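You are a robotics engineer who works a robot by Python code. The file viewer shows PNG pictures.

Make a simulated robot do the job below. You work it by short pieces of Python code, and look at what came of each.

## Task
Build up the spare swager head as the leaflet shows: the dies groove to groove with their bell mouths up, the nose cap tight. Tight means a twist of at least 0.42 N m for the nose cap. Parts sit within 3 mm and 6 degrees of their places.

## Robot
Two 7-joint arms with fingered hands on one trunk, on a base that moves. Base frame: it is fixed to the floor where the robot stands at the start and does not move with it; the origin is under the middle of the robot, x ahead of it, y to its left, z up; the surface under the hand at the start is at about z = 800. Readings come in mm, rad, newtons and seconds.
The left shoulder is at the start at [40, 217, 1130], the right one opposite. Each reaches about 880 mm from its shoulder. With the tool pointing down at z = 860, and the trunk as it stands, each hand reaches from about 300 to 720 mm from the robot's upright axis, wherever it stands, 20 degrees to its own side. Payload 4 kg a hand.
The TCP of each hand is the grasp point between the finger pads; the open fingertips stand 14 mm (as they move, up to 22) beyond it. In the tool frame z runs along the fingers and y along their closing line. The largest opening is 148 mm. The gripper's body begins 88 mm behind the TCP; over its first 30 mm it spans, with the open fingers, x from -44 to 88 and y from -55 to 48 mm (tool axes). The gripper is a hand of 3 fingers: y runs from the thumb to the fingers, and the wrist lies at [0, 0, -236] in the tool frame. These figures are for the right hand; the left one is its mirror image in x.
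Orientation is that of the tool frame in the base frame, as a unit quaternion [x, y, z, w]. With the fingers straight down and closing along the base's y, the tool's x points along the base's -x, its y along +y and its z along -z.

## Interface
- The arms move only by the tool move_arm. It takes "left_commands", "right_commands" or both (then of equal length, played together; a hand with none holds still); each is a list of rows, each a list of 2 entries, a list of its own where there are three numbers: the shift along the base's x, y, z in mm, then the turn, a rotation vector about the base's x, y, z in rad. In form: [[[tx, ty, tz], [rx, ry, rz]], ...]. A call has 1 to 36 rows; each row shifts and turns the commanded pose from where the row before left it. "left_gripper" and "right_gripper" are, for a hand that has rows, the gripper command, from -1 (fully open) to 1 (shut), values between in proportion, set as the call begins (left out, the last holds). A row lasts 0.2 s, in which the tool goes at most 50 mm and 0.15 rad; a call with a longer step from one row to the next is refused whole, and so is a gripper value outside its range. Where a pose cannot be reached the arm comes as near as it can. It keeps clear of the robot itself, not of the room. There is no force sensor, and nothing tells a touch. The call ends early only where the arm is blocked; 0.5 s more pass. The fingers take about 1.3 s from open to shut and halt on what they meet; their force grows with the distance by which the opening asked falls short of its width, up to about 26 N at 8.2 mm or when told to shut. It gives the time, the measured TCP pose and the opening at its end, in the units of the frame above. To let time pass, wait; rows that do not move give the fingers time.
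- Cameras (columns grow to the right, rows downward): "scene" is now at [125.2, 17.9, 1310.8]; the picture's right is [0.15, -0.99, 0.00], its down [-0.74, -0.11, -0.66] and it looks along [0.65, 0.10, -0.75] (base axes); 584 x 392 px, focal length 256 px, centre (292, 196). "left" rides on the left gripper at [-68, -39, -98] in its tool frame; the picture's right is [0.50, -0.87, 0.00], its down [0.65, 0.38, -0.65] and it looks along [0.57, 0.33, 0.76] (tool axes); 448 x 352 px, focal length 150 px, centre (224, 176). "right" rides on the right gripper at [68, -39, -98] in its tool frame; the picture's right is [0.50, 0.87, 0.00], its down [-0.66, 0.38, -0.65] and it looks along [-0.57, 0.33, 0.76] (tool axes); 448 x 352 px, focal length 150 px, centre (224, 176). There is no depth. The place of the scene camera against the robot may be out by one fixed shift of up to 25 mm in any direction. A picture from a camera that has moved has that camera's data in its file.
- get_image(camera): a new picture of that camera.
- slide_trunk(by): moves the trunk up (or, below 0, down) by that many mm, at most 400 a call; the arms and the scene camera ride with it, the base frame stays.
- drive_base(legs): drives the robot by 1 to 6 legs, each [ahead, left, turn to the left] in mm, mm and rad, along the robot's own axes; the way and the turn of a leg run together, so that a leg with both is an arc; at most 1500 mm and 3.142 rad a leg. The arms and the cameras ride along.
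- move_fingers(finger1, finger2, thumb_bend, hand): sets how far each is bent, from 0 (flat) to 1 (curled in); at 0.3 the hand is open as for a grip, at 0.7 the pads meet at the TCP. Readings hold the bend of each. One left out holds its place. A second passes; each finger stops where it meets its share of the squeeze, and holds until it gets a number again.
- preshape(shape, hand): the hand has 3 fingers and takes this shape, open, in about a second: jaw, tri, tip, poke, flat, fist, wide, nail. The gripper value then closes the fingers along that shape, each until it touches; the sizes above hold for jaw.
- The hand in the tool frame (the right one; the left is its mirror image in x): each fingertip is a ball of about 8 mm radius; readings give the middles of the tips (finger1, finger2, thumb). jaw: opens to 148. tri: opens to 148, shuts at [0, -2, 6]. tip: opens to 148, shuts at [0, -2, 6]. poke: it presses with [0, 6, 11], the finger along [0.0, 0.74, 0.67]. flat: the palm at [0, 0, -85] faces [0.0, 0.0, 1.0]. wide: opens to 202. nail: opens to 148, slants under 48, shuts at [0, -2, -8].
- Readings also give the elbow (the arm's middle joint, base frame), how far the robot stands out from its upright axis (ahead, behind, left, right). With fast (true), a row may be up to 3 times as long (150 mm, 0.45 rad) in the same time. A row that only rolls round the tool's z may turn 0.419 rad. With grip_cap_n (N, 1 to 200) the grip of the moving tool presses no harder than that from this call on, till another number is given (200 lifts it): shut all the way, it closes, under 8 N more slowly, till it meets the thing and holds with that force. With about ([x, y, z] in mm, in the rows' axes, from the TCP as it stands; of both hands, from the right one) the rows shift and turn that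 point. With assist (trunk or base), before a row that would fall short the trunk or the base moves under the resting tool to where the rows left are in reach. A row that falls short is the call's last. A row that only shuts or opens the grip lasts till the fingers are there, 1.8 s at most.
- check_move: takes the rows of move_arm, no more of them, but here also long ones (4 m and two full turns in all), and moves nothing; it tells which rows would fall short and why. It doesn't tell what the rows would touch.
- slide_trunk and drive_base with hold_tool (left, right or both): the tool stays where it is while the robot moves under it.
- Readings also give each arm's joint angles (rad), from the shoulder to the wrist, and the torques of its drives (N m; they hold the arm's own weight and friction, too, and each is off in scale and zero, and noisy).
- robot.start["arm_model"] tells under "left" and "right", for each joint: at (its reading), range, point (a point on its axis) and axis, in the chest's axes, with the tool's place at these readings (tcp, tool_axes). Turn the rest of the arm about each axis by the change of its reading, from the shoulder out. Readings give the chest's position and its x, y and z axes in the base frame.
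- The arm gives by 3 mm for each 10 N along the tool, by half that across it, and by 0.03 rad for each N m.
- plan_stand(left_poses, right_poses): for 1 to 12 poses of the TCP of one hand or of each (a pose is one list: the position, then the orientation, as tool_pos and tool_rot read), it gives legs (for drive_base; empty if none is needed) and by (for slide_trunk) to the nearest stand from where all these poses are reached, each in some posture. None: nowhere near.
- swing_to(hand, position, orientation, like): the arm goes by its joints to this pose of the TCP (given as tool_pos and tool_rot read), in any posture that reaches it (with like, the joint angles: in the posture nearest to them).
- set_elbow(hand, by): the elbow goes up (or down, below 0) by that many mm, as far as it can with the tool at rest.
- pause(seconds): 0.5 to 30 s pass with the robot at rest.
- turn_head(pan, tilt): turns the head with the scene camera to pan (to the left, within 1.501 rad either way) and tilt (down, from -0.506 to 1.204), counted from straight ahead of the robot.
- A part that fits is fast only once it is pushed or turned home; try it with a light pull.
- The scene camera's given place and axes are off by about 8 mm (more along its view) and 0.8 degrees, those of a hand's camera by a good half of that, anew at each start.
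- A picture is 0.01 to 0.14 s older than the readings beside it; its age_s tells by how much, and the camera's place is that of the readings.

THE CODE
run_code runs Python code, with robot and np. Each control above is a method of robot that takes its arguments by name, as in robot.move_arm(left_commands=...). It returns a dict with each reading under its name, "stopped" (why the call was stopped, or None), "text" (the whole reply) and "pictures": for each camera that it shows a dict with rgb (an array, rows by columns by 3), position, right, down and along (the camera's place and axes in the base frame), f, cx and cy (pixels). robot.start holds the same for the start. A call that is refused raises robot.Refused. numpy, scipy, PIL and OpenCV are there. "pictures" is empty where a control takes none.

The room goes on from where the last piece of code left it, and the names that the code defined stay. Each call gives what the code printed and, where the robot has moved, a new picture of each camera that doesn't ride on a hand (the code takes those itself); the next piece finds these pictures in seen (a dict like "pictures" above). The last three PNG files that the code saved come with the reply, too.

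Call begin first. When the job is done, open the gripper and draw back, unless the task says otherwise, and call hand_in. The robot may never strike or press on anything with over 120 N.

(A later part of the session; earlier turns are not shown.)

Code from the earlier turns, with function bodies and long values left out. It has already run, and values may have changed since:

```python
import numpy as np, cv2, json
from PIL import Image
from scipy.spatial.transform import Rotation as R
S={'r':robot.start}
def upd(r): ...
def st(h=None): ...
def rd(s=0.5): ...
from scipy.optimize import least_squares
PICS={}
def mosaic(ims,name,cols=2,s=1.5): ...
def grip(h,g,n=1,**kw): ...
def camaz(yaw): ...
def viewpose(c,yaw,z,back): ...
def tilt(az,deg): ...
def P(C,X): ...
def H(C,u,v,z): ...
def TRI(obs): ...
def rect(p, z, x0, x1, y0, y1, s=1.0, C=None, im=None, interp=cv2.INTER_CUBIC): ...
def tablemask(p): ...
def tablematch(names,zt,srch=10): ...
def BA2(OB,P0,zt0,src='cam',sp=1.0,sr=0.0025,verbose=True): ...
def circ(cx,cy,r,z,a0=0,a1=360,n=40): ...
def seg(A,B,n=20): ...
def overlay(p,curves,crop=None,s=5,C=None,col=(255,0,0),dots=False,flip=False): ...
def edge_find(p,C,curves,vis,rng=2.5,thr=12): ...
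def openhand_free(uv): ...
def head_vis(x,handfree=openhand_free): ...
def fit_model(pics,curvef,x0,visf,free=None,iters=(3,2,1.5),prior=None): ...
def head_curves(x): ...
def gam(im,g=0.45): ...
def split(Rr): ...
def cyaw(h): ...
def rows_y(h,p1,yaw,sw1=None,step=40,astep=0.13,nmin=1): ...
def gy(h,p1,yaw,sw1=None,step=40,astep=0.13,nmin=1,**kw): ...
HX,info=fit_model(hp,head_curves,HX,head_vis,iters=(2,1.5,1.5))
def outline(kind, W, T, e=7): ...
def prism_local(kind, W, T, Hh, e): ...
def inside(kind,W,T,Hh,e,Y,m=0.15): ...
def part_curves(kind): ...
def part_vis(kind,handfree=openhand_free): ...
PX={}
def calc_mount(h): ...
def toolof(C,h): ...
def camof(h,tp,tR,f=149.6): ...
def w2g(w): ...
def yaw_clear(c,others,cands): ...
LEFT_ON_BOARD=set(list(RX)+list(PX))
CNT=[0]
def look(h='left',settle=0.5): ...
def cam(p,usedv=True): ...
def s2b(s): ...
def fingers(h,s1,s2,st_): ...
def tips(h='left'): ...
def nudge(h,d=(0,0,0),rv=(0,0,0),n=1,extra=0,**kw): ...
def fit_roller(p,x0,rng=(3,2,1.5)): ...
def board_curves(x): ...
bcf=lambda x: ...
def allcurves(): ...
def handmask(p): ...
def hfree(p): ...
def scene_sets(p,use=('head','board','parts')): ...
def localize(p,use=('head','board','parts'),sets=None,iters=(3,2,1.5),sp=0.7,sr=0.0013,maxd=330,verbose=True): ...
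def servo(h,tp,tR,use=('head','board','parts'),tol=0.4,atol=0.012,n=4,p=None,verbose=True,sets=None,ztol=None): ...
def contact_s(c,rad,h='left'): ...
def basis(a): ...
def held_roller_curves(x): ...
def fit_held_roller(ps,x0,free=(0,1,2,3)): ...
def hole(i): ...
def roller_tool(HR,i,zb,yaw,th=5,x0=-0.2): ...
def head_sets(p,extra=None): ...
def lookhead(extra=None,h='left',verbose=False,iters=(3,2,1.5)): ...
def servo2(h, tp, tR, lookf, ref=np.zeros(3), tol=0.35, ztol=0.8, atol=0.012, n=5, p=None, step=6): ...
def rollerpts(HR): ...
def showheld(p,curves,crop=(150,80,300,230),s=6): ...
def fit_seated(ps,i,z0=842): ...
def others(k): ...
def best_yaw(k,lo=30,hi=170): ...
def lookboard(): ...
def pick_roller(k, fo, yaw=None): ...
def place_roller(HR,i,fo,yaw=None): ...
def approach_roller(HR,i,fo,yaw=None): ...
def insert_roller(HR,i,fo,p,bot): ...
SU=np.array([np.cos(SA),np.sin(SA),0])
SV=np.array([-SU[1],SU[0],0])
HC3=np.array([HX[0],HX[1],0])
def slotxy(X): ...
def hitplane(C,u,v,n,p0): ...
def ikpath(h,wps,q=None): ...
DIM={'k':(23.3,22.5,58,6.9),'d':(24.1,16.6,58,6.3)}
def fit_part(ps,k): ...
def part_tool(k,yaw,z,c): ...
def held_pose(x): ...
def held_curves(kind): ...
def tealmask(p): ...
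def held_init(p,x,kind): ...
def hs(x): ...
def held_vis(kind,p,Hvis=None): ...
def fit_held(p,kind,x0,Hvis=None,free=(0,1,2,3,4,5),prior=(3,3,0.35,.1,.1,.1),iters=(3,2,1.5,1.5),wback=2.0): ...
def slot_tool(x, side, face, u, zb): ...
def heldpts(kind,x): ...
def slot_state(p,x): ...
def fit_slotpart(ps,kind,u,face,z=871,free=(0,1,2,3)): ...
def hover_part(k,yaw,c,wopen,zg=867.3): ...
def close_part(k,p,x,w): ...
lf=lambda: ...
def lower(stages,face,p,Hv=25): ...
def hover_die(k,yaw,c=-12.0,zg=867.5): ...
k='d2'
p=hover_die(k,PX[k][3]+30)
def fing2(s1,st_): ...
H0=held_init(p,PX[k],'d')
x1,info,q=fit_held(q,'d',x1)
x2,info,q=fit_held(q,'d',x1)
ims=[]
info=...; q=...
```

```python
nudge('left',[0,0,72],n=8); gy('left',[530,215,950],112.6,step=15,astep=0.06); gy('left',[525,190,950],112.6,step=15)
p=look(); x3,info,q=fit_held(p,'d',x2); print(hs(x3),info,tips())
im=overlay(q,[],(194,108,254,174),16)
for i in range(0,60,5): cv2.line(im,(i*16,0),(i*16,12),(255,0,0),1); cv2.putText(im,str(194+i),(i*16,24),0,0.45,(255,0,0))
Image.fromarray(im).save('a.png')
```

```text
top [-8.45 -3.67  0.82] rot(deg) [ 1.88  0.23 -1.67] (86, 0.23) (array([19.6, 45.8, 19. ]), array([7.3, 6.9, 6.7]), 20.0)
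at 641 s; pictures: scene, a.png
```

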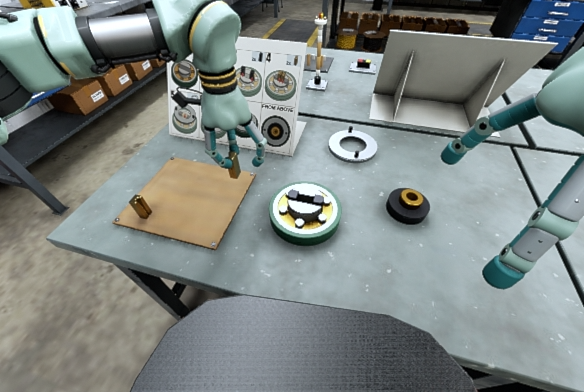

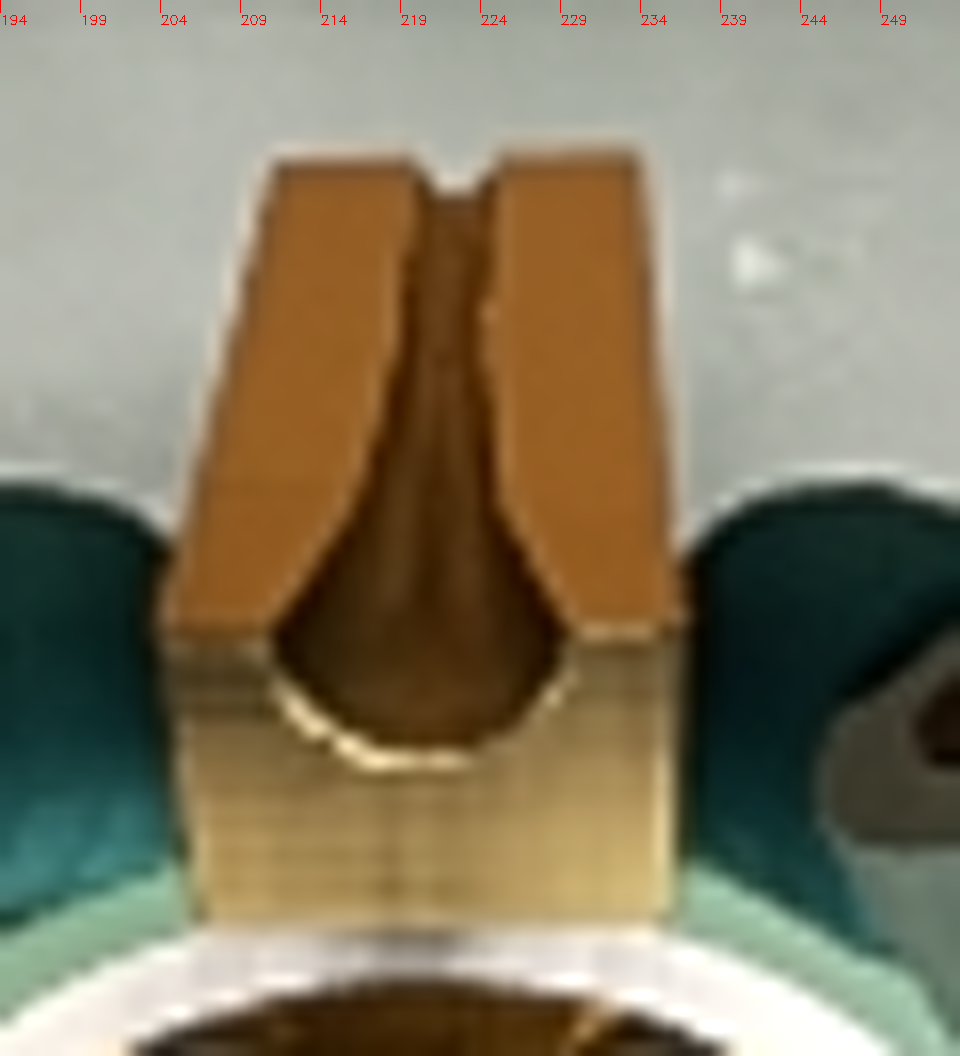

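```python
def fit_die_corners(pts,x0,s=16,ox=194,oy=108):
    C=camof('left',np.zeros(3),R.identity()); W,T,Hh,e=DIM['d']
    # order: bottom front L,R ; top front L,R ; top back L,R (picture's left and right)
    L=np.array([[T/2,W/2,-Hh],[T/2,-W/2,-Hh],[T/2,W/2,0],[T/2,-W/2,0],[-T/2,W/2,0],[-T/2,-W/2,0]]); uv=np.array(pts)/s+[ox,oy]
    def f(y):
        t,Rp=held_pose(y); return np.r_[((P(C,Rp.apply(L)+t)-uv)/0.25).ravel(),(y[2]-x0[2])/0.3]
    r=least_squares(f,x0[:6],x_scale=[1,1,1,.02,.02,.02]); print('res px',(r.fun[:12]*0.25).round(2))
    return np.r_[r.x,DIM['d']]
xm=fit_die_corners([(272,157),(639,148),(160,634),(688,626),(196,925),(676,922)],x3); print(hs(xm))
HK=(xm+x3)/2; kind='d'; U=-9.5; FACE=1
tp,tR,bot=slot_tool(HK,1,FACE,U,892); sw,yw=split(tR); print(tp,yw)
gy('left',tp,yw,sw,step=15)
lf=lambda: lookhead(heldpts(kind,HK))
p=servo2('left',*slot_tool(HK,1,FACE,U,883)[:2],lf,bot,tol=0.8,ztol=1.5,atol=0.008,n=3)
x4,info,q=fit_held(p,kind,HK); print('held',hs(x4),info,slot_state(p,x4))
p=servo2('left',*slot_tool(HK,1,FACE,U,876)[:2],lf,bot,p=p,tol=0.55,ztol=1)
x4,info,q=fit_held(p,kind,HK); print('held',hs(x4),info,slot_state(p,x4))
mosaic([showheld(p,held_curves(kind)(HK),(174,80,274,185),7),overlay(dict(p,rgb=gam(p['rgb'],0.5)),[],(174,80,274,185),7)],'a.png',s=1)
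```

```text
res px [-0.39 -0.02  0.39  0.1  -0.13  0.    0.04  0.09  0.   -0.02  0.1  -0.1 ]
top [-8.71 -3.98  0.93] rot(deg) [ 1.63  0.13 -1.47]
[497.08032762  15.9550871  950.96654232] 111.0584293327123
  err [ 1.96 -0.35 -9.57] [-2.   2.2 -3.9]
  err [-0.08  0.31  0.28] [-1.2  2.  -3.6]
held top [-8.37 -3.73  0.89] rot(deg) [ 2.09 -0.09 -1.07] (81, 0.28) top [-10.12  -0.03 940.71] bottom [ -9.64  -0.31 882.71] facing -0.3
  err [-0.08  0.31 -6.72] [-1.2  2.  -3.6]
  err [-1.   -1.06  0.16] [-2.   1.9 -3.5]
  err [-0.08 -0.92  0.08] [-1.2  1.1 -3.7]
  err [0.52 0.18 0.96] [-2.   1.1 -3.3]
held top [-8.37 -3.76  0.81] rot(deg) [ 2.42  0.02 -1.48] (82, 0.25) top [-10.08   0.5  933.11] bottom [ -9.49  -0.06 875.11] facing 0.1
at 649 s; pictures: scene, a.png
```

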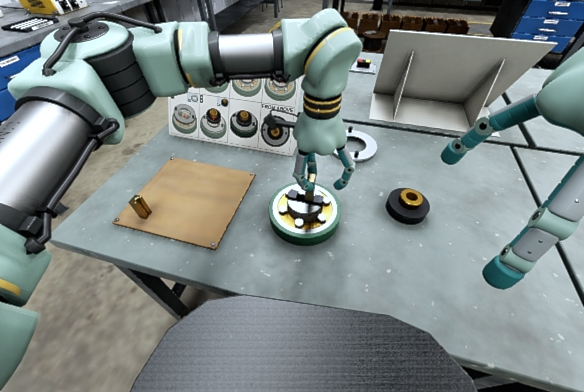

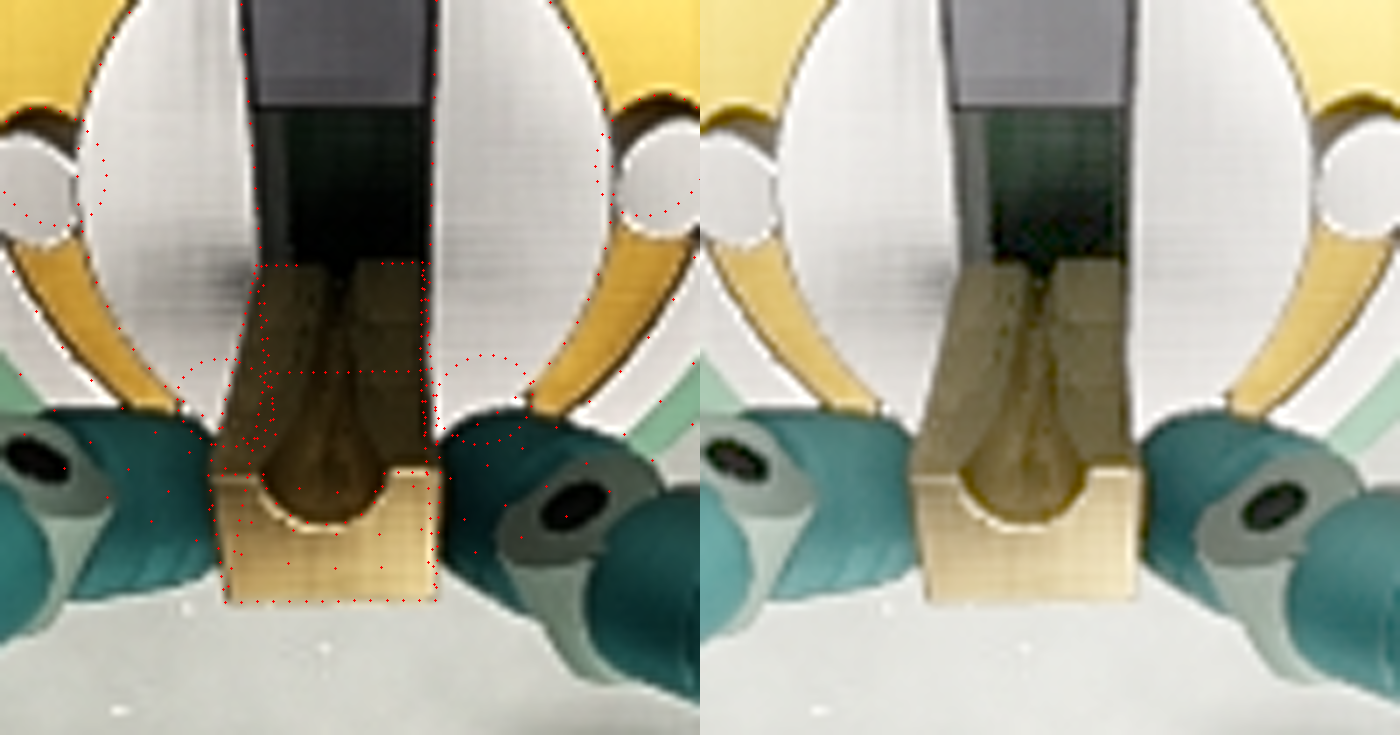

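```python
def lower(stages,face,p,Hv=None):
    ims=[]
    for zb,U_,tol in stages:
        p=servo2('left',*slot_tool(HK,1,face,U_,zb)[:2],lf,bot,p=p,tol=tol,ztol=1.0,step=2.5,n=4,atol=0.010)
        x4,info,q=fit_held(p,kind,HK,Hvis=Hv); print('held',hs(x4),info,tips()[0]); print('   model',slot_state(p,HK)); print('   seen ',slot_state(p,x4))
        ims.append(showheld(p,held_curves(kind)(HK),(184,100,264,185),6))
        mosaic(ims,'a.png',cols=min(3,len(ims)),s=1)
        assert np.linalg.norm(x4[:2]-HK[:2])<1.2
    return p
p=lower([(866.5,-8.4,0.5),(859,-8.4,0.9),(846,-8.8,0.9)],1,p)
```

```text
err [ 0.66  1.27 -8.54] [-2.   1.1 -3.3]
  err [ 0.14  0.27 -0.77] [-1.8  1.  -4.2]
held top [-8.38 -3.65  0.82] rot(deg) [ 2.74 -0.35 -0.97] (79, 0.27) [19.6 45.8 19. ]
   model top [ -8.79   0.15 925.27] bottom [ -8.68   0.1  867.27] facing 0.2
   seen  top [ -9.05   0.21 925.33] bottom [ -8.    -0.44 867.34] facing -0.4
  err [ 0.14  0.27 -8.27] [-1.8  1.  -4.2]
  err [-0.25  0.22 -0.29] [-1.8  2.4 -4.5]
held top [-7.06 -2.9   0.83] rot(deg) [ 2.56 -1.78  0.16] (65, 0.32) [19.6 45.8 19. ]
   model top [ -8.71  -0.16 917.29] bottom [ -8.59  -0.28 859.29] facing 0.3
   seen  top [-10.48  -0.07 917.35] bottom [ -8.25   0.03 859.4 ] facing -1.5
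Traceback (most recent call last):
  File "code81", line 11, in <module>
    p=lower([(866.5,-8.4,0.5),(859,-8.4,0.9),(846,-8.8,0.9)],1,p)
  File "code81", line 9, in lower
    assert np.linalg.norm(x4[:2]-HK[:2])<1.2
           ^^^^^^^^^^^^^^^^^^^^^^^^^^^^^^^^^
AssertionError
at 653 s; pictures: scene, a.png
```

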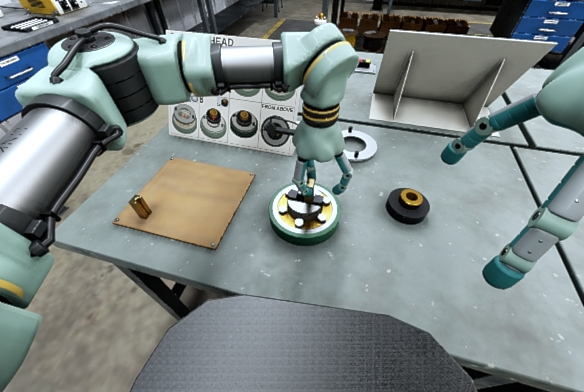

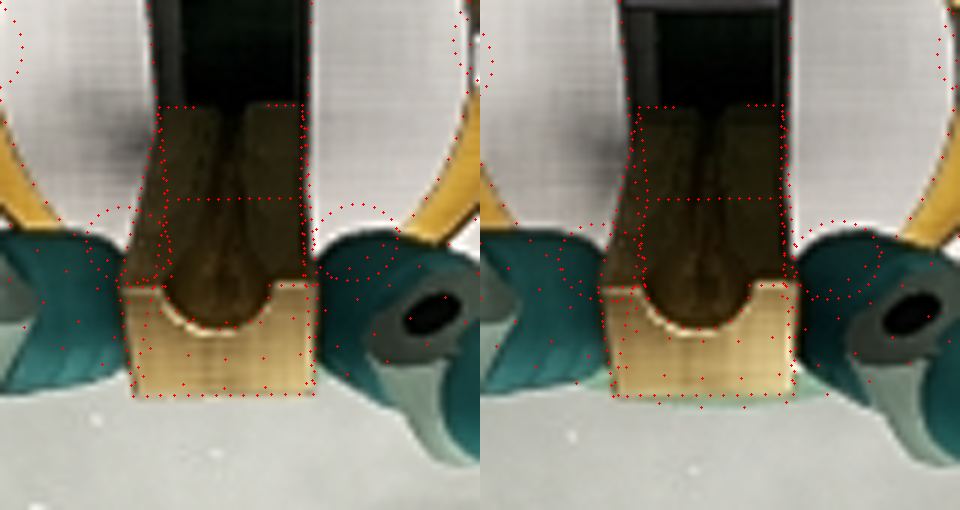

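```python
def moved(p,pref,box=(208,140,234,162)):
    x0,y0,x1,y1=box; f=lambda q: cv2.resize(cv2.GaussianBlur(q['rgb'].astype(np.float32).mean(2),(0,0),0.7),None,fx=5,fy=5,interpolation=cv2.INTER_CUBIC)
    A=f(p)[(y0-4)*5:(y1+4)*5,(x0-4)*5:(x1+4)*5]; T=f(pref)[y0*5:y1*5,x0*5:x1*5]
    cc=cv2.matchTemplate(A,T,cv2.TM_CCOEFF_NORMED); a,b=np.unravel_index(cc.argmax(),cc.shape)
    return np.array([(b-20)/5,(a-20)/5]),round(float(cc.max()),2)
def lower(stages,face,p,pref):
    ims=[]
    for zb,U_,tol in stages:
        p=servo2('left',*slot_tool(HK,1,face,U_,zb)[:2],lf,bot,p=p,tol=tol,ztol=1.0,step=2.5,n=4,atol=0.010)
        mvd,cc=moved(p,pref); print('   model',slot_state(p,HK),'moved px',mvd,cc,tips()[0])
        ims.append(showheld(p,held_curves(kind)(HK),(184,100,264,185),6))
        mosaic(ims,'a.png',cols=min(3,len(ims)),s=1)
        assert np.abs(mvd).max()<1.0
    return p
p=PICS['v%d'%CNT[0]]; pref=PICS['v%d'%(CNT[0]-1)]; print(moved(p,pref))
p=lower([(846,-8.8,0.9),(832,-9.2,0.9),(821.5,-9.6,0.5)],1,p,pref)
```

```text
(array([-0.2,  0. ]), 0.99)
  err [ -0.31  -0.18 -13.29] [-1.8  2.4 -4.5]
  err [ 0.49 -0.89 -0.19] [-1.6  2.5 -4.2]
  err [ 0.52 -0.78 -0.21] [-1.5  2.5 -4.1]
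  err [0.19 0.25 0.6 ] [-2.   2.1 -2.8]
   model top [ -9.2    0.27 903.4 ] bottom [ -9.07   0.16 845.4 ] facing 0.2 moved px [0. 0.] 1.0 [19.6 45.8 19. ]
  err [  0.14  -0.15 -13.4 ] [-2.   2.1 -2.8]
  err [-0.21 -0.33 -0.46] [-1.6  1.8 -4.2]
   model top [ -8.95  -0.07 890.46] bottom [ -8.84  -0.16 832.46] facing 0.2 moved px [-0.2  0. ] 0.99 [19.6 45.8 19. ]
  err [ -0.26  -0.73 -10.96] [-1.6  1.8 -4.2]
  err [-0.07  0.36 -0.32] [-1.2  2.4 -3.6]
   model top [-10.04   0.01 879.82] bottom [ -9.95  -0.12 821.82] facing 0.2 moved px [ 0.6 -2.2] 0.97 [22.1 45.8 19.9]
Traceback (most recent call last):
  File "code82", line 17, in <module>
    p=lower([(846,-8.8,0.9),(832,-9.2,0.9),(821.5,-9.6,0.5)],1,p,pref)
  File "code82", line 14, in lower
    assert np.abs(mvd).max()<1.0
           ^^^^^^^^^^^^^^^^^^^^^
AssertionError
at 661 s; pictures: scene, a.png
```

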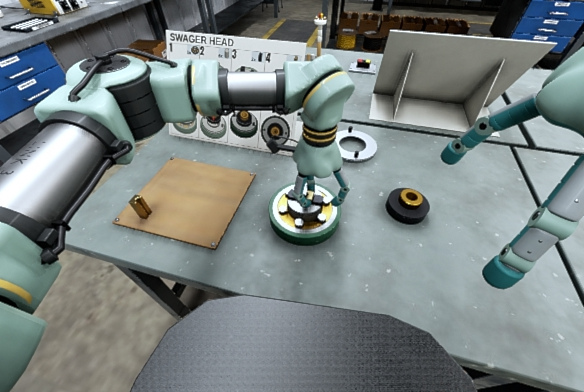

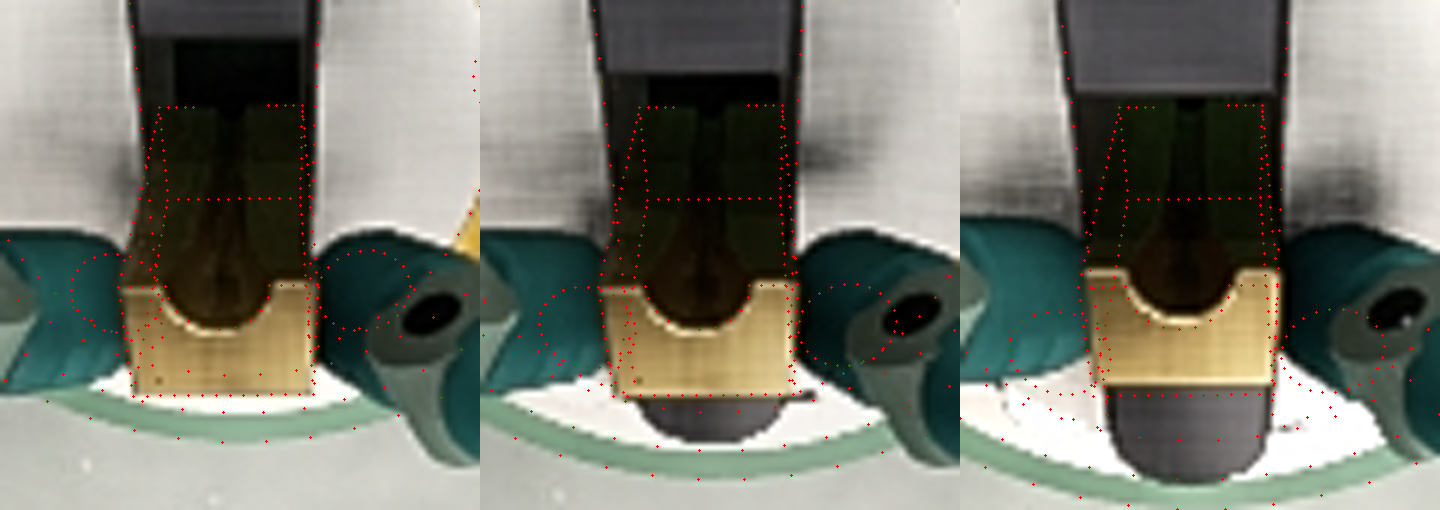

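```python
print(fing2(29,29)); nudge('left',[0,0,34],n=6); pk=lookhead()
upd(robot.preshape(shape='jaw',hand='left')); grip('left',-1,2)
gy('left',viewpose(HX[:2],22,915,-10),22); p2=lookhead(verbose=True)
mosaic([overlay(dict(q,rgb=gam(q['rgb'],0.6)),[],(164,80,284,200),6) for q in (pk,p2)],'a.png',s=1)
def slotview(p,z=872.6,s=12,g=0.7,half=(46,20)):
    # seen from above: picture's right = +u (along the slot), up = +v
    us=(np.arange(2*half[0]*s)+.5)/s-half[0]; vs=half[1]-(np.arange(2*half[1]*s)+.5)/s
    X=HC3+us[None,:,None]*SU+vs[:,None,None]*SV+np.array([0,0,z]); uv=np.nan_to_num(P(p['C'],X)-.5,nan=-99).astype(np.float32)
    im=gam(cv2.remap(p['rgb'],uv[...,0],uv[...,1],cv2.INTER_CUBIC),g).copy()
    for u in range(-40,41,5): cv2.line(im,((u+half[0])*s,0),((u+half[0])*s,14),(255,0,0),1); cv2.putText(im,str(u),((u+half[0])*s-8,28),0,0.45,(255,0,0))
    return im
mosaic([slotview(pk),slotview(p2)],'b.png',cols=1,s=1)
```

```text
(array([30.7, 45.8, 30.2]), array([6. , 6.9, 6.2]), 37.8)
loc n 212 med px 0.15 shift [-0.34 -0.13  0.02] [-0.4  0.2  0.1] tool [488.21  36.58 917.07]
at 670 s; pictures: scene, a.png, b.png
```

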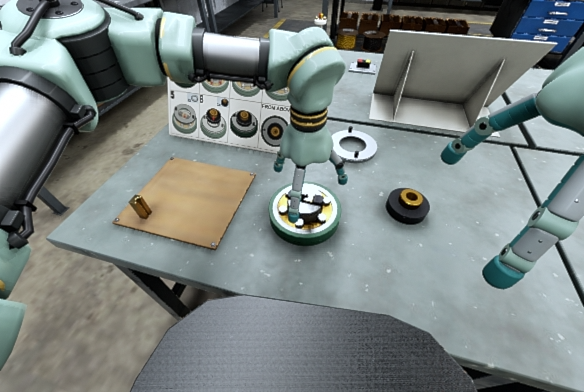

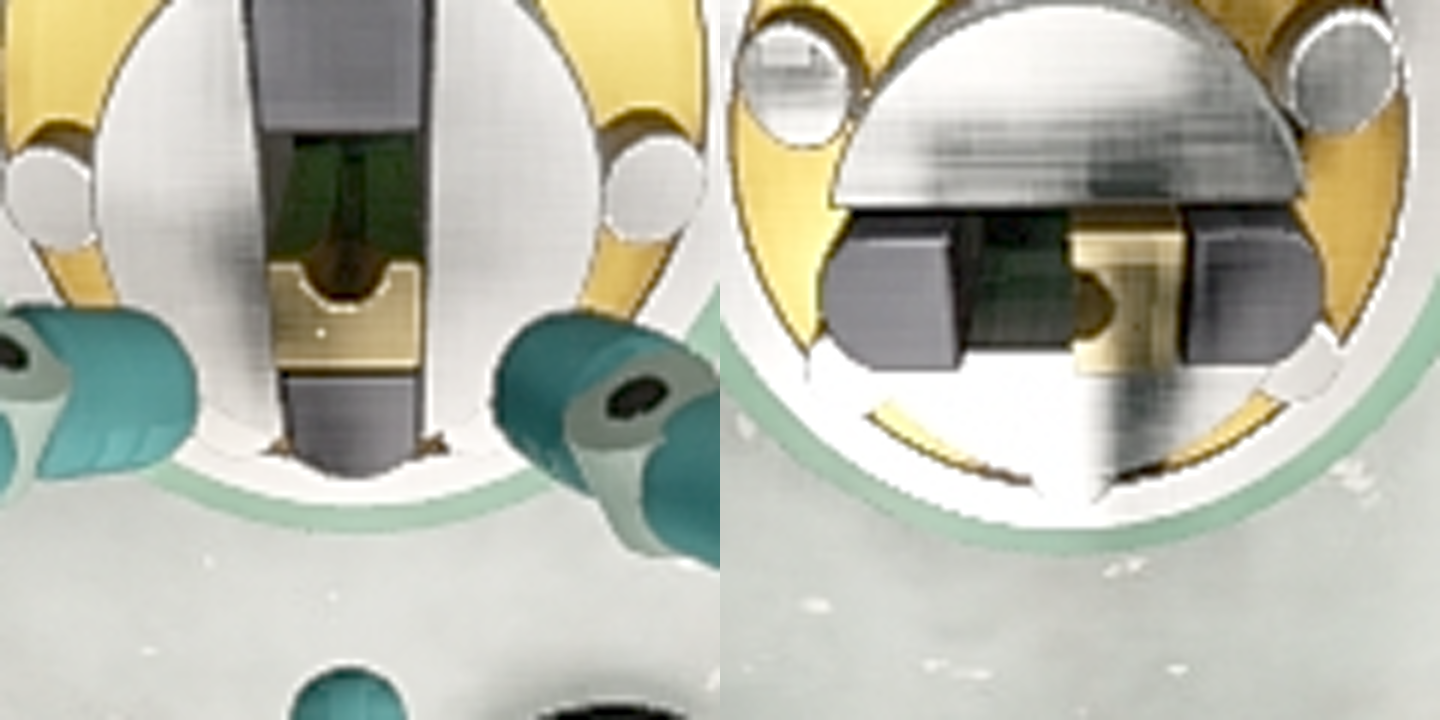

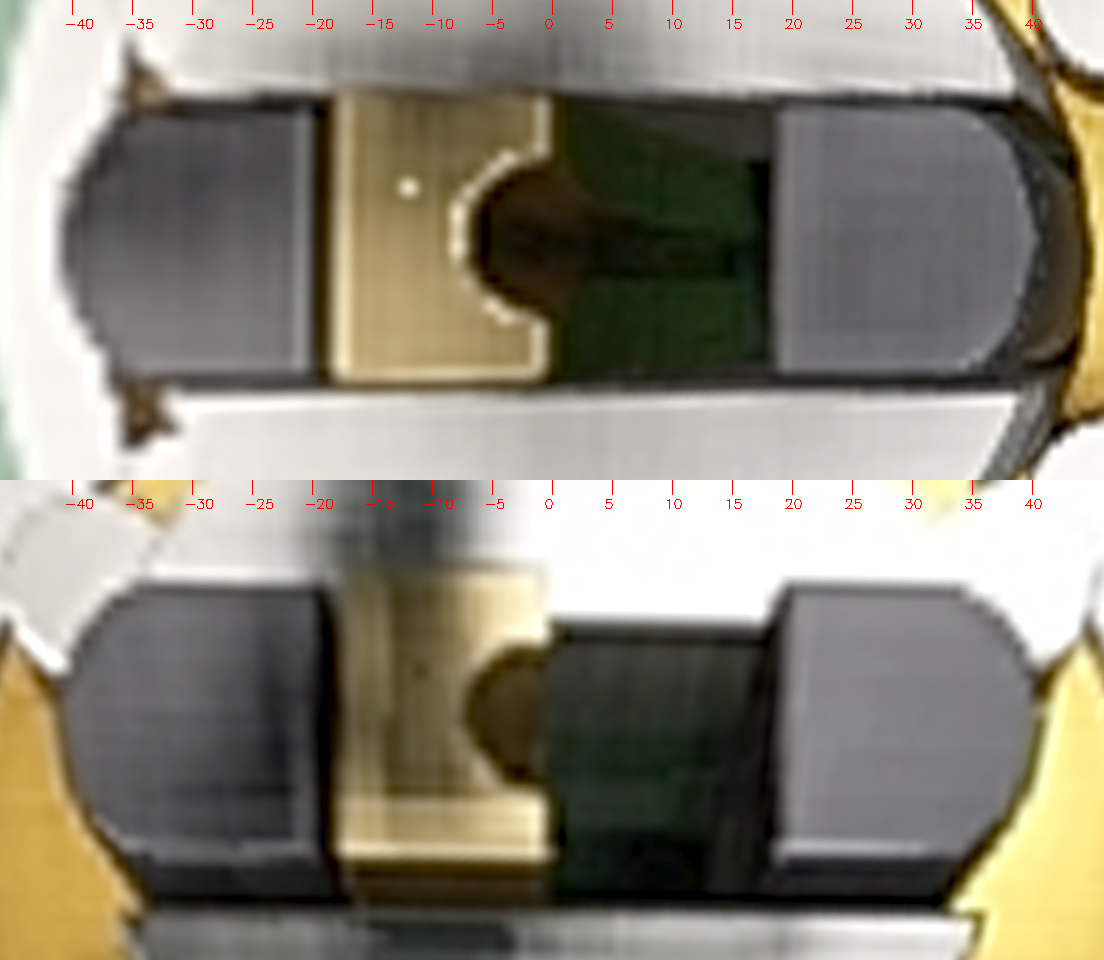

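```python
k='d1'; PX[k][4:6]=[24.1,16.9]
gy('left',[480,200,930],0); gy('left',[445,400,905],-20); pa=lookboard()
gy('left',[443,412,900],PX[k][3]+30-360); pb=lookboard()
x,info=fit_model([pa,pb],part_curves('d'),PX[k],part_vis('d',lambda uv:True),free=[0,1,3],iters=(2,1.5)); print(x.round(2),info,PX[k].round(2))
mosaic([gam(rect(q,867.1,418,468,387,437,s=9),0.8) for q in (pa,pb)],'b.png',cols=2,s=1)
p=hover_die(k,PX[k][3]+30-360); st('left')
```

```text
[442.66 412.59 866.85 263.65  24.1   16.9    6.28 808.53] (206, 0.20187865757341542) [442.77 412.31 866.85 264.27  24.1   16.9    6.28 808.53]
(array([35.2, 49.5, 34.1]), array([9.2, 8.1, 8.5]), 46.5)
  err [  0.74   2.78 -12.54] [-7.   0.3  5.2]
  err [ 0.78 -0.68 -0.63] [-6.1  1.4  5. ]
  err [ 0.54 -0.21  0.05] [-6.   1.2  4.9]
  err [  0.54  -0.21 -20.45] [-6.   1.2  4.9]
  err [-0.99  1.   -0.84] [-6.3  1.6  5. ]
  err [0.7  0.03 0.29] [-6.   1.2  5.1]
  err [ 0.61 -0.    0.26] [-6.   1.4  5.2]
  err [-0.46 -0.46  0.64] [-5.5  1.8  6. ]
  err [0.32 0.11 0.17] [-6.6  1.8  5.5]
left t 688.6 [443.8 424.7 867.1] rot [ 0.545  0.839  0.003 -0.001] w 38.3 j [1.925, 1.178, -2.142, 1.803, -1.96, 1.553, -2.602]
at 689 s; pictures: scene, b.png, a.png
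```

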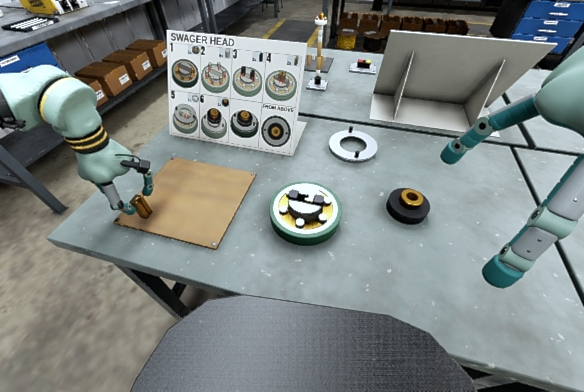

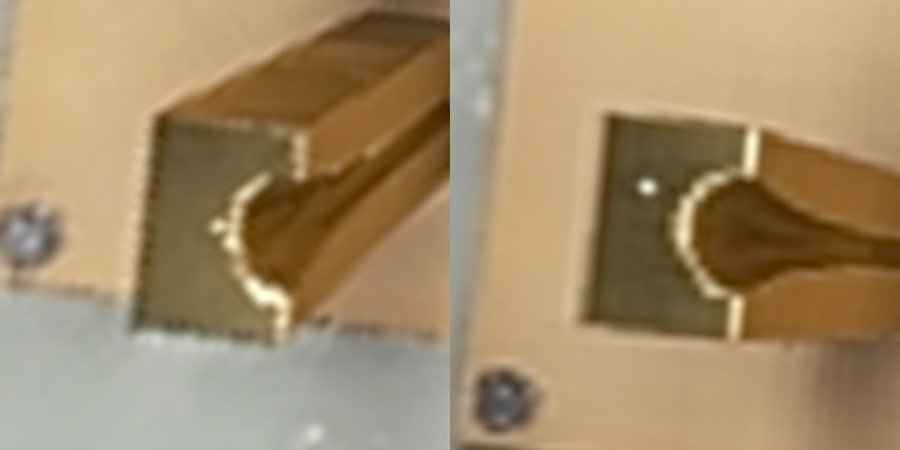

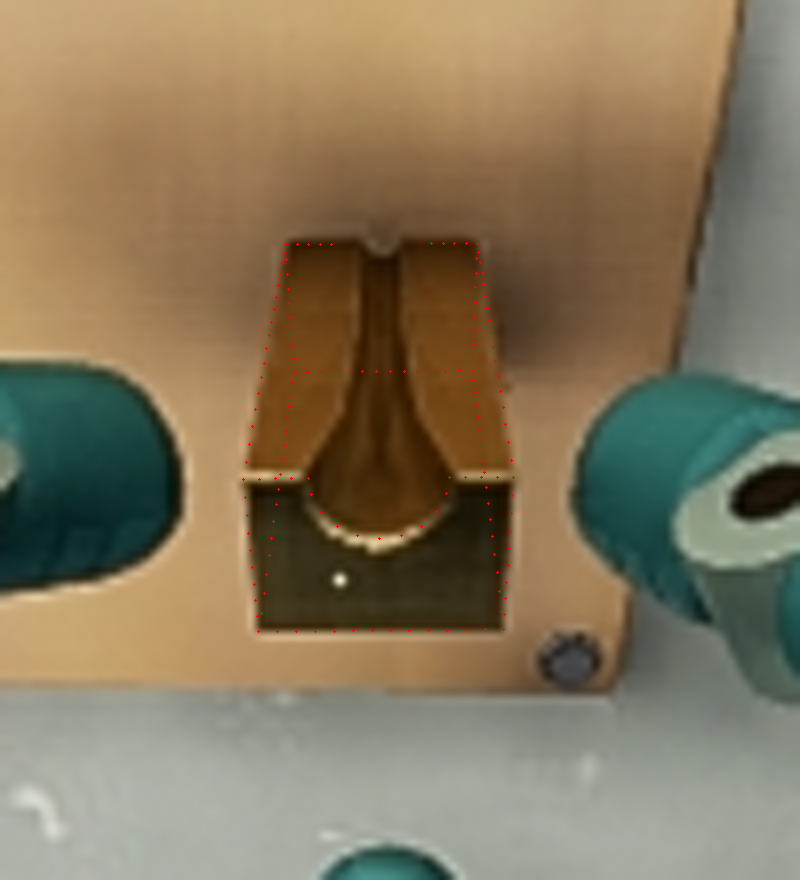

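```python
H0=held_init(p,PX[k],'d'); H0[7]=16.9; DIM['d']=(24.1,16.9,58,6.3); H0[2]-=0.3; print(hs(H0)); ims=[]
for s in [25,21.5,19.5,18]:
    print(s,fing2(s,s))
q=look(); x1,info,q=fit_held(q,'d',H0); print(hs(x1),info); ims.append(overlay(q,held_curves('d')(x1),(184,105,264,180),8,dots=True))
nudge('left',[0,0,10],n=5); rd(2); q=look(); x1[2]=H0[2]+0.2; x2,info,q=fit_held(q,'d',x1); print(hs(x2),info,tips()); ims.append(overlay(q,held_curves('d')(x2),(184,105,264,180),8,dots=True))
mosaic(ims,'a.png',s=1)
```

```text
top [-10.46  -5.61   0.1 ] rot(deg) [ 0.25 -0.3  -0.32]
25 (array([26.5, 44.9, 25.7]), array([6.3, 5.9, 5.8]), 30.3)
21.5 (array([22.8, 44.9, 23.8]), array([5.8, 5.9, 5.8]), 24.9)
19.5 (array([21.3, 44.9, 21.2]), array([6.8, 5.9, 6.4]), 21.4)
18 (array([21.8, 44.9, 18.4]), array([6.7, 5.9, 5.8]), 20.1)
top [-9.17 -3.41  0.23] rot(deg) [ 2.31 -2.23  0.22] (82, 0.13)
top [-9.42 -3.49  0.48] rot(deg) [ 1.21 -0.62 -0.18] (86, 0.19) (array([20.8, 44.9, 18.4]), array([6.4, 5.9, 5.8]), 20.1)
at 697 s; pictures: scene, a.png
```

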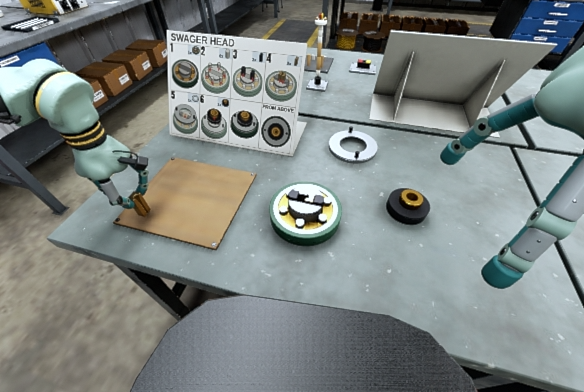

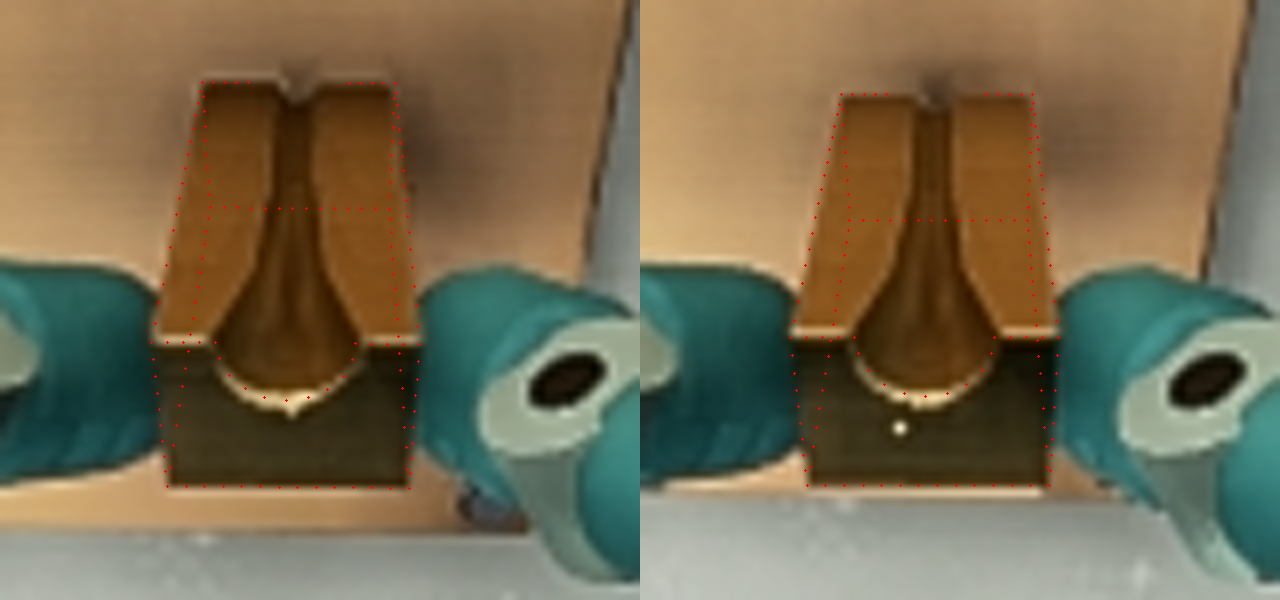

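```python
LEFT_ON_BOARD.discard(k)
nudge('left',[0,0,72],n=8); gy('left',[490,190,950],-67.4,step=15,astep=0.06)
p=look(); x3,info,q=fit_held(p,'d',x2); print(hs(x3),info,tips())
im=overlay(q,held_curves('d')(x3),(194,108,254,174),14,dots=True); Image.fromarray(im).save('b.png')
HK=x3.copy(); kind='d'; U=8.9; FACE=-1
tp,tR,bot=slot_tool(HK,1,FACE,U,892); sw,yw=split(tR); print(tp,yw)
gy('left',tp,yw,sw,step=15)
lf=lambda: lookhead(heldpts(kind,HK))
p=servo2('left',*slot_tool(HK,1,FACE,U,884)[:2],lf,bot,tol=0.8,ztol=1.5,atol=0.007,n=3)
x4,info,q=fit_held(p,kind,HK); print('held',hs(x4),info,slot_state(p,x4))
p=servo2('left',*slot_tool(HK,1,FACE,U,875.5)[:2],lf,bot,p=p,tol=0.45,ztol=1,n=6)
x4,info,q=fit_held(p,kind,HK); print('held',hs(x4),info,slot_state(p,x4))
mosaic([showheld(p,held_curves(kind)(HK),(189,90,259,180),10),overlay(dict(p,rgb=gam(p['rgb'],0.6)),[],(189,90,259,180),10)],'a.png',s=1)
```

```text
top [-9.39 -3.5   0.56] rot(deg) [ 0.69 -0.43  0.61] (85, 0.17) (array([20.8, 44.9, 18.4]), array([6.4, 5.9, 5.8]), 20.1)
[499.40964916  53.577708   950.66838584] -66.7681453981072
  err [ 0.7   1.99 -8.97] [ 1.5 -0.8 -4.1]
  err [ 0.   -0.42  0.16] [ 3.  -2.2 -4.5]
held top [-9.23 -3.51  0.6 ] rot(deg) [ 0.88 -0.7   0.43] (84, 0.19) top [  9.63   0.04 941.8 ] bottom [  9.11   0.16 883.81] facing 180.4
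  err [ 0.   -0.42 -8.34] [ 3.  -2.2 -4.5]
  err [-0.29  0.28 -0.76] [ 2.9 -2.  -4.2]
held top [-9.26 -3.46  0.52] rot(deg) [ 1.51 -0.79  0.14] (82, 0.16) top [  8.98  -0.39 934.3 ] bottom [  8.05   0.23 876.31] facing 180.7
at 709 s; pictures: scene, b.png, a.png
```

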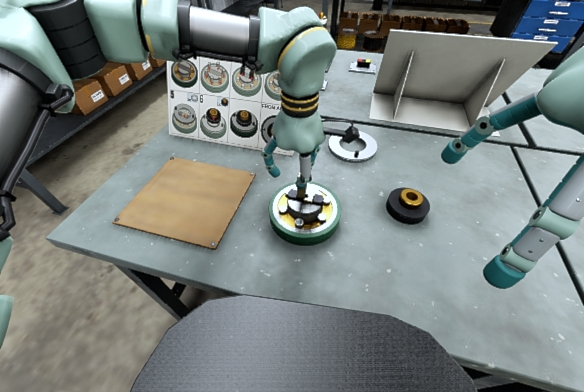

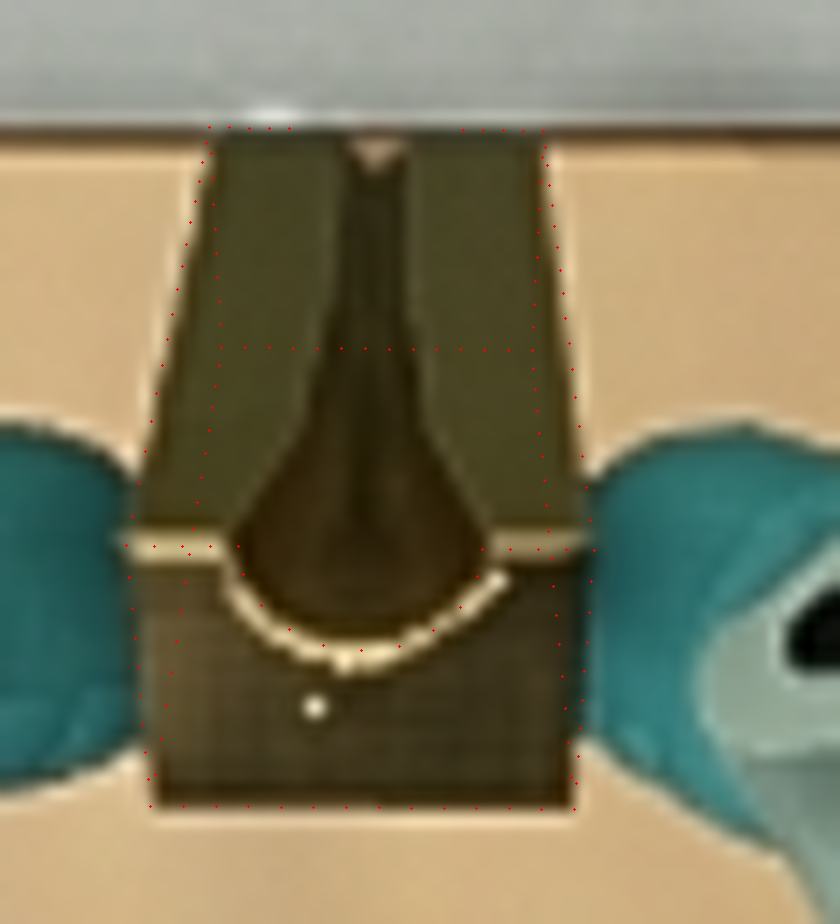

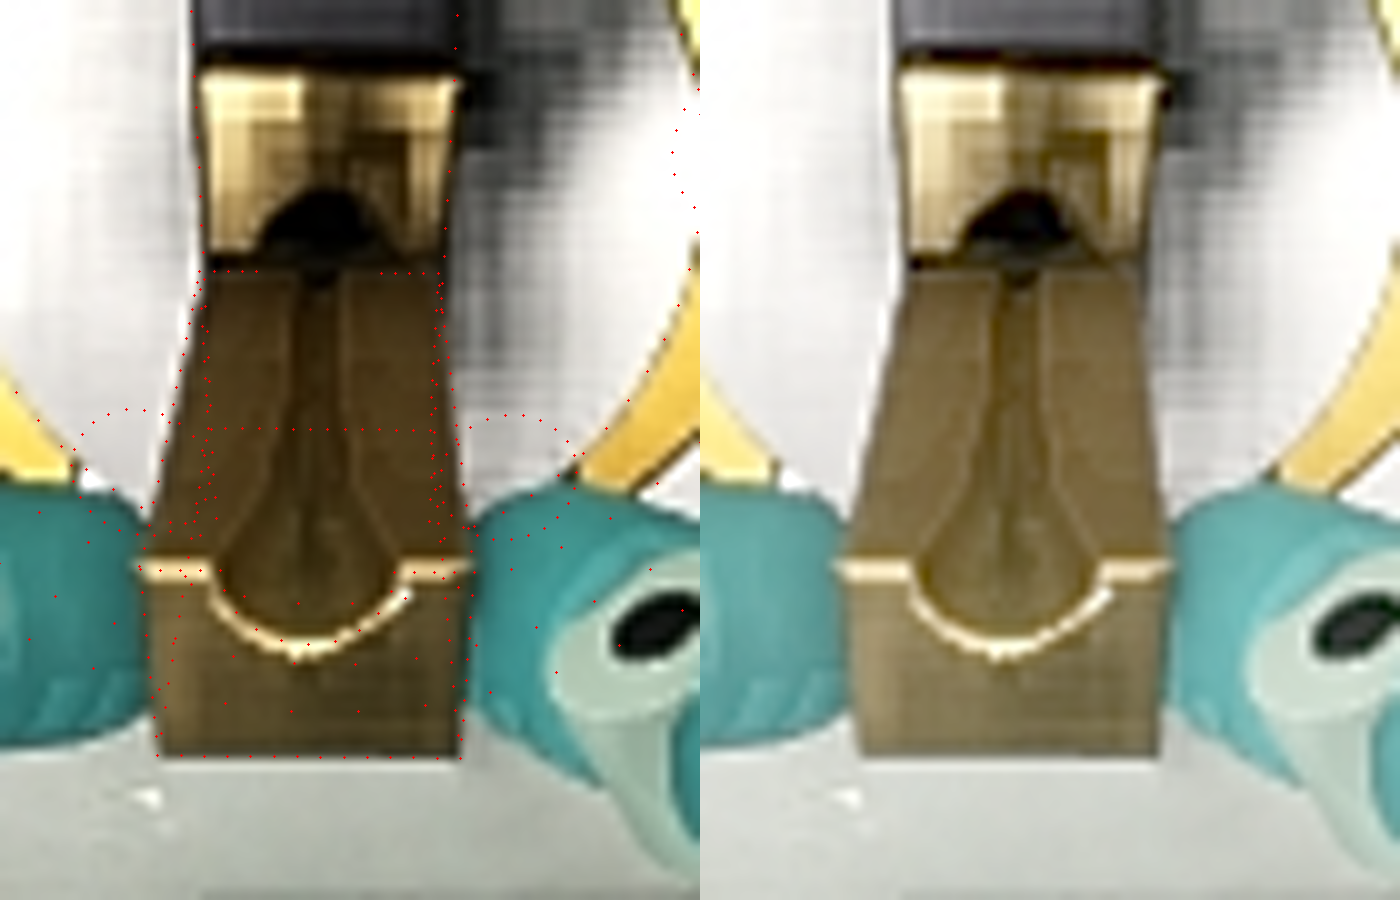

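```python
def edges_report(p):
    g=p['rgb'].astype(float)
    for cols in [(211,214),(228,232)]:
        print(cols,[(v,int(g[v,cols[0]:cols[1],0].mean())) for v in range(111,122)])
edges_report(p)
print(slot_state(p,HK))
print('die2 front',slotxy(H(p['C'],212.5,115.4,872.6)).round(2),'die2 back',slotxy(H(p['C'],221,97.2,872.6)).round(2),'hammer2',slotxy(H(p['C'],221,94.8,872.6)).round(2))
print('held front bottom',slotxy(H(p['C'],212.5,117.0,876.3+0.5)).round(2))
```

```text
(211, 214) [(111, 167), (112, 159), (113, 145), (114, 145), (115, 46), (116, 21), (117, 59), (118, 51), (119, 55), (120, 60), (121, 65)]
(228, 232) [(111, 78), (112, 77), (113, 67), (114, 60), (115, 34), (116, 35), (117, 49), (118, 50), (119, 54), (120, 58), (121, 62)]
top [  8.84  -0.42 934.26] bottom [  8.66  -0.33 876.26] facing 180.2
die2 front [ -0.21  -9.04 872.6 ] die2 back [-17.37  -0.35 872.6 ] hammer2 [-19.43  -0.35 872.6 ]
held front bottom [ -0.11  -8.82 876.8 ]
at 709 s; pictures: none, as the robot has not moved
```

```python
pref=p
p=servo2('left',*slot_tool(HK,1,FACE,9.1,874.0)[:2],lf,bot,p=p,tol=0.35,ztol=0.7,n=6,step=1)
print(slot_state(p,HK),moved(p,pref)); edges_report(p)
a=overlay(dict(p,rgb=gam(p['rgb'],0.6)),[],(189,90,259,180),10)
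nudge('left',[0,0,-3.5],n=3); p=lf()
print(slot_state(p,HK),moved(p,pref),tips()[0]); edges_report(p)
mosaic([a,overlay(dict(p,rgb=gam(p['rgb'],0.6)),[],(189,90,259,180),10)],'a.png',s=1)
```

```text
err [-0.27  0.48 -2.26] [ 2.9 -2.  -4.2]
  err [0.59 0.3  0.07] [ 2.5 -1.5 -3.2]
  err [0.55 0.37 0.05] [ 2.4 -1.2 -3. ]
  err [ 0.49  0.06 -0.28] [ 2.2 -0.9 -3.1]
  err [-0.51 -0.38  0.43] [ 2.4 -1.7 -4.4]
  err [-0.52 -0.46  0.3 ] [ 2.4 -1.8 -4.6]
  err [ 0.01  0.37 -0.11] [ 2.1 -1.8 -4.1]
top [  8.87  -0.13 932.11] bottom [  8.73  -0.04 874.11] facing 180.2 (array([0., 0.]), 0.99)
(211, 214) [(111, 186), (112, 186), (113, 180), (114, 189), (115, 127), (116, 38), (117, 42), (118, 41), (119, 45), (120, 49), (121, 53)]
(228, 232) [(111, 88), (112, 100), (113, 87), (114, 91), (115, 102), (116, 41), (117, 37), (118, 39), (119, 45), (120, 48), (121, 52)]
top [ 10.3    0.13 927.86] bottom [ 10.16   0.22 869.86] facing 180.2 (array([0., 0.]), 0.98) [20.8 44.9 18.4]
(211, 214) [(111, 177), (112, 167), (113, 158), (114, 163), (115, 126), (116, 49), (117, 28), (118, 33), (119, 44), (120, 46), (121, 52)]
(228, 232) [(111, 75), (112, 89), (113, 83), (114, 86), (115, 92), (116, 47), (117, 34), (118, 36), (119, 43), (120, 47), (121, 50)]
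at 718 s; pictures: scene, a.png
```

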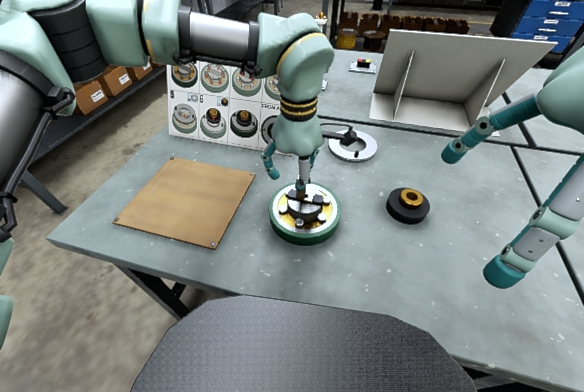

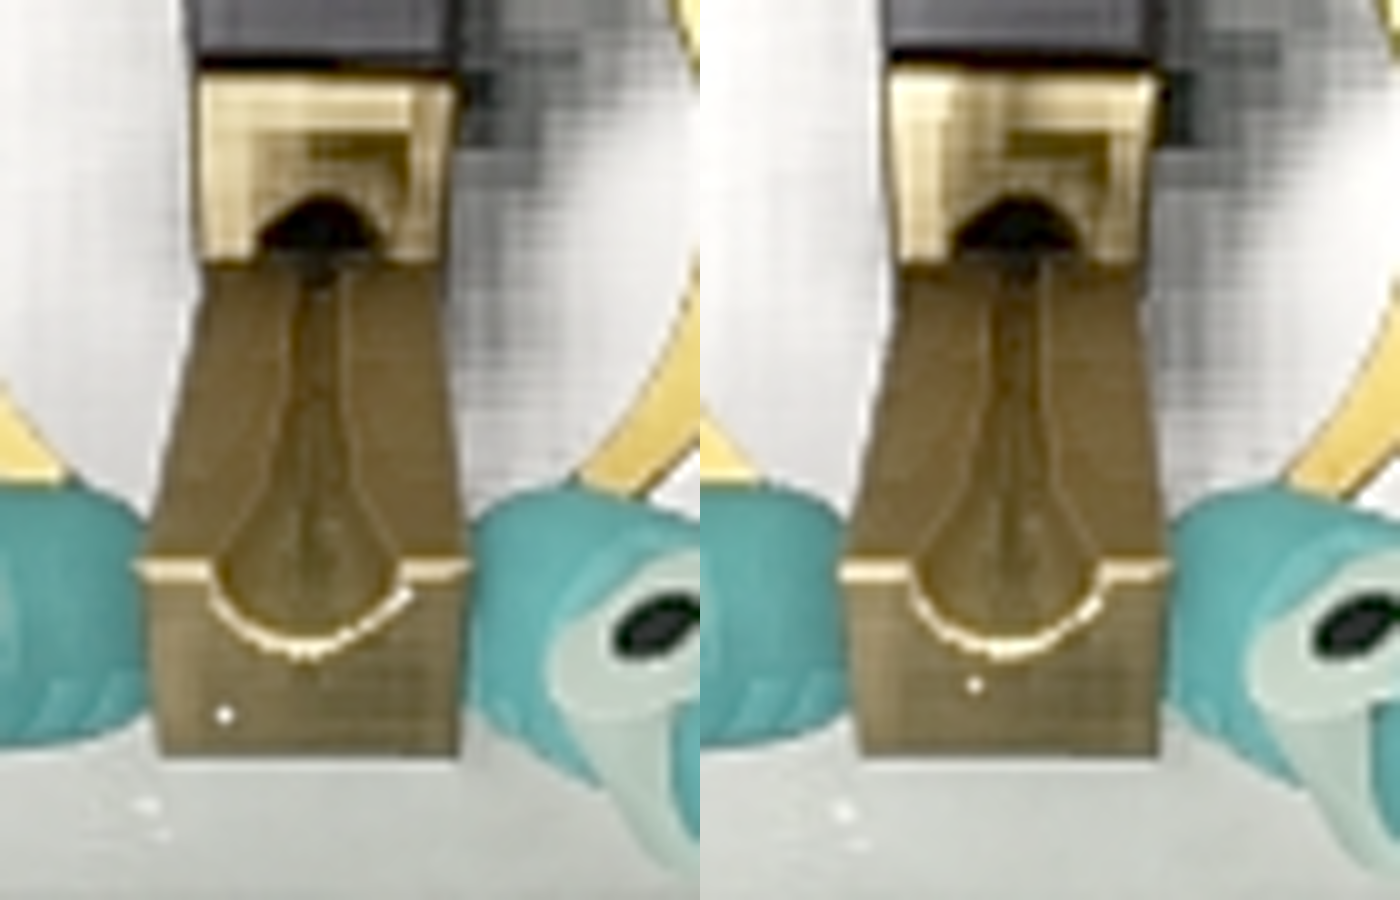

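```python
p=lower([(866.5,9.1,0.6),(859,9.1,0.9),(848,9.1,0.9),(836,9.0,0.9),(825,8.9,0.8)],-1,p,pref)
```

```text
err [ 0.08 -1.08 -3.36] [ 2.2 -1.8 -4. ]
  err [0.73 0.56 0.26] [ 1.9 -1.9 -3.7]
  err [-0.36  0.08  0.13] [ 2.4 -1.7 -4.1]
   model top [  9.22  -0.44 924.37] bottom [  9.07  -0.37 866.37] facing 180.2 moved px [0. 0.] 0.99 [20.8 44.9 18.4]
  err [-0.36  0.08 -7.37] [ 2.4 -1.7 -4.1]
  err [-0.55  0.01 -0.59] [ 2.9 -1.3 -3.9]
   model top [  9.34  -0.6  917.59] bottom [  9.16  -0.55 859.59] facing 180.2 moved px [0.  0.2] 0.96 [20.8 44.9 18.4]
  err [ -0.55   0.01 -11.59] [ 2.9 -1.3 -3.9]
  err [-0.12  1.2  -0.53] [ 2.8 -1.9 -3.6]
  err [ 0.02 -0.03 -0.65] [ 2.3 -1.6 -4.3]
   model top [  9.28  -0.05 906.65] bottom [  9.13   0.02 848.65] facing 180.2 moved px [0. 0.] 0.98 [20.8 44.9 18.4]
  err [  0.01  -0.13 -12.65] [ 2.3 -1.6 -4.3]
  err [ 0.26  0.09 -0.06] [ 2.4 -1.9 -3.8]
   model top [  9.03   0.15 894.06] bottom [  8.88   0.24 836.06] facing 180.2 moved px [0.2 0. ] 0.94 [20.8 44.9 18.4]
  err [  0.24  -0.01 -11.06] [ 2.4 -1.9 -3.8]
  err [0.11 0.26 0.64] [ 1.8 -0.7 -3.1]
   model top [  8.73   0.05 882.36] bottom [  8.62   0.07 824.36] facing 180.2 moved px [0.2 0. ] 0.89 [20.8 44.9 18.4]
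at 728 s; pictures: scene, a.png
```

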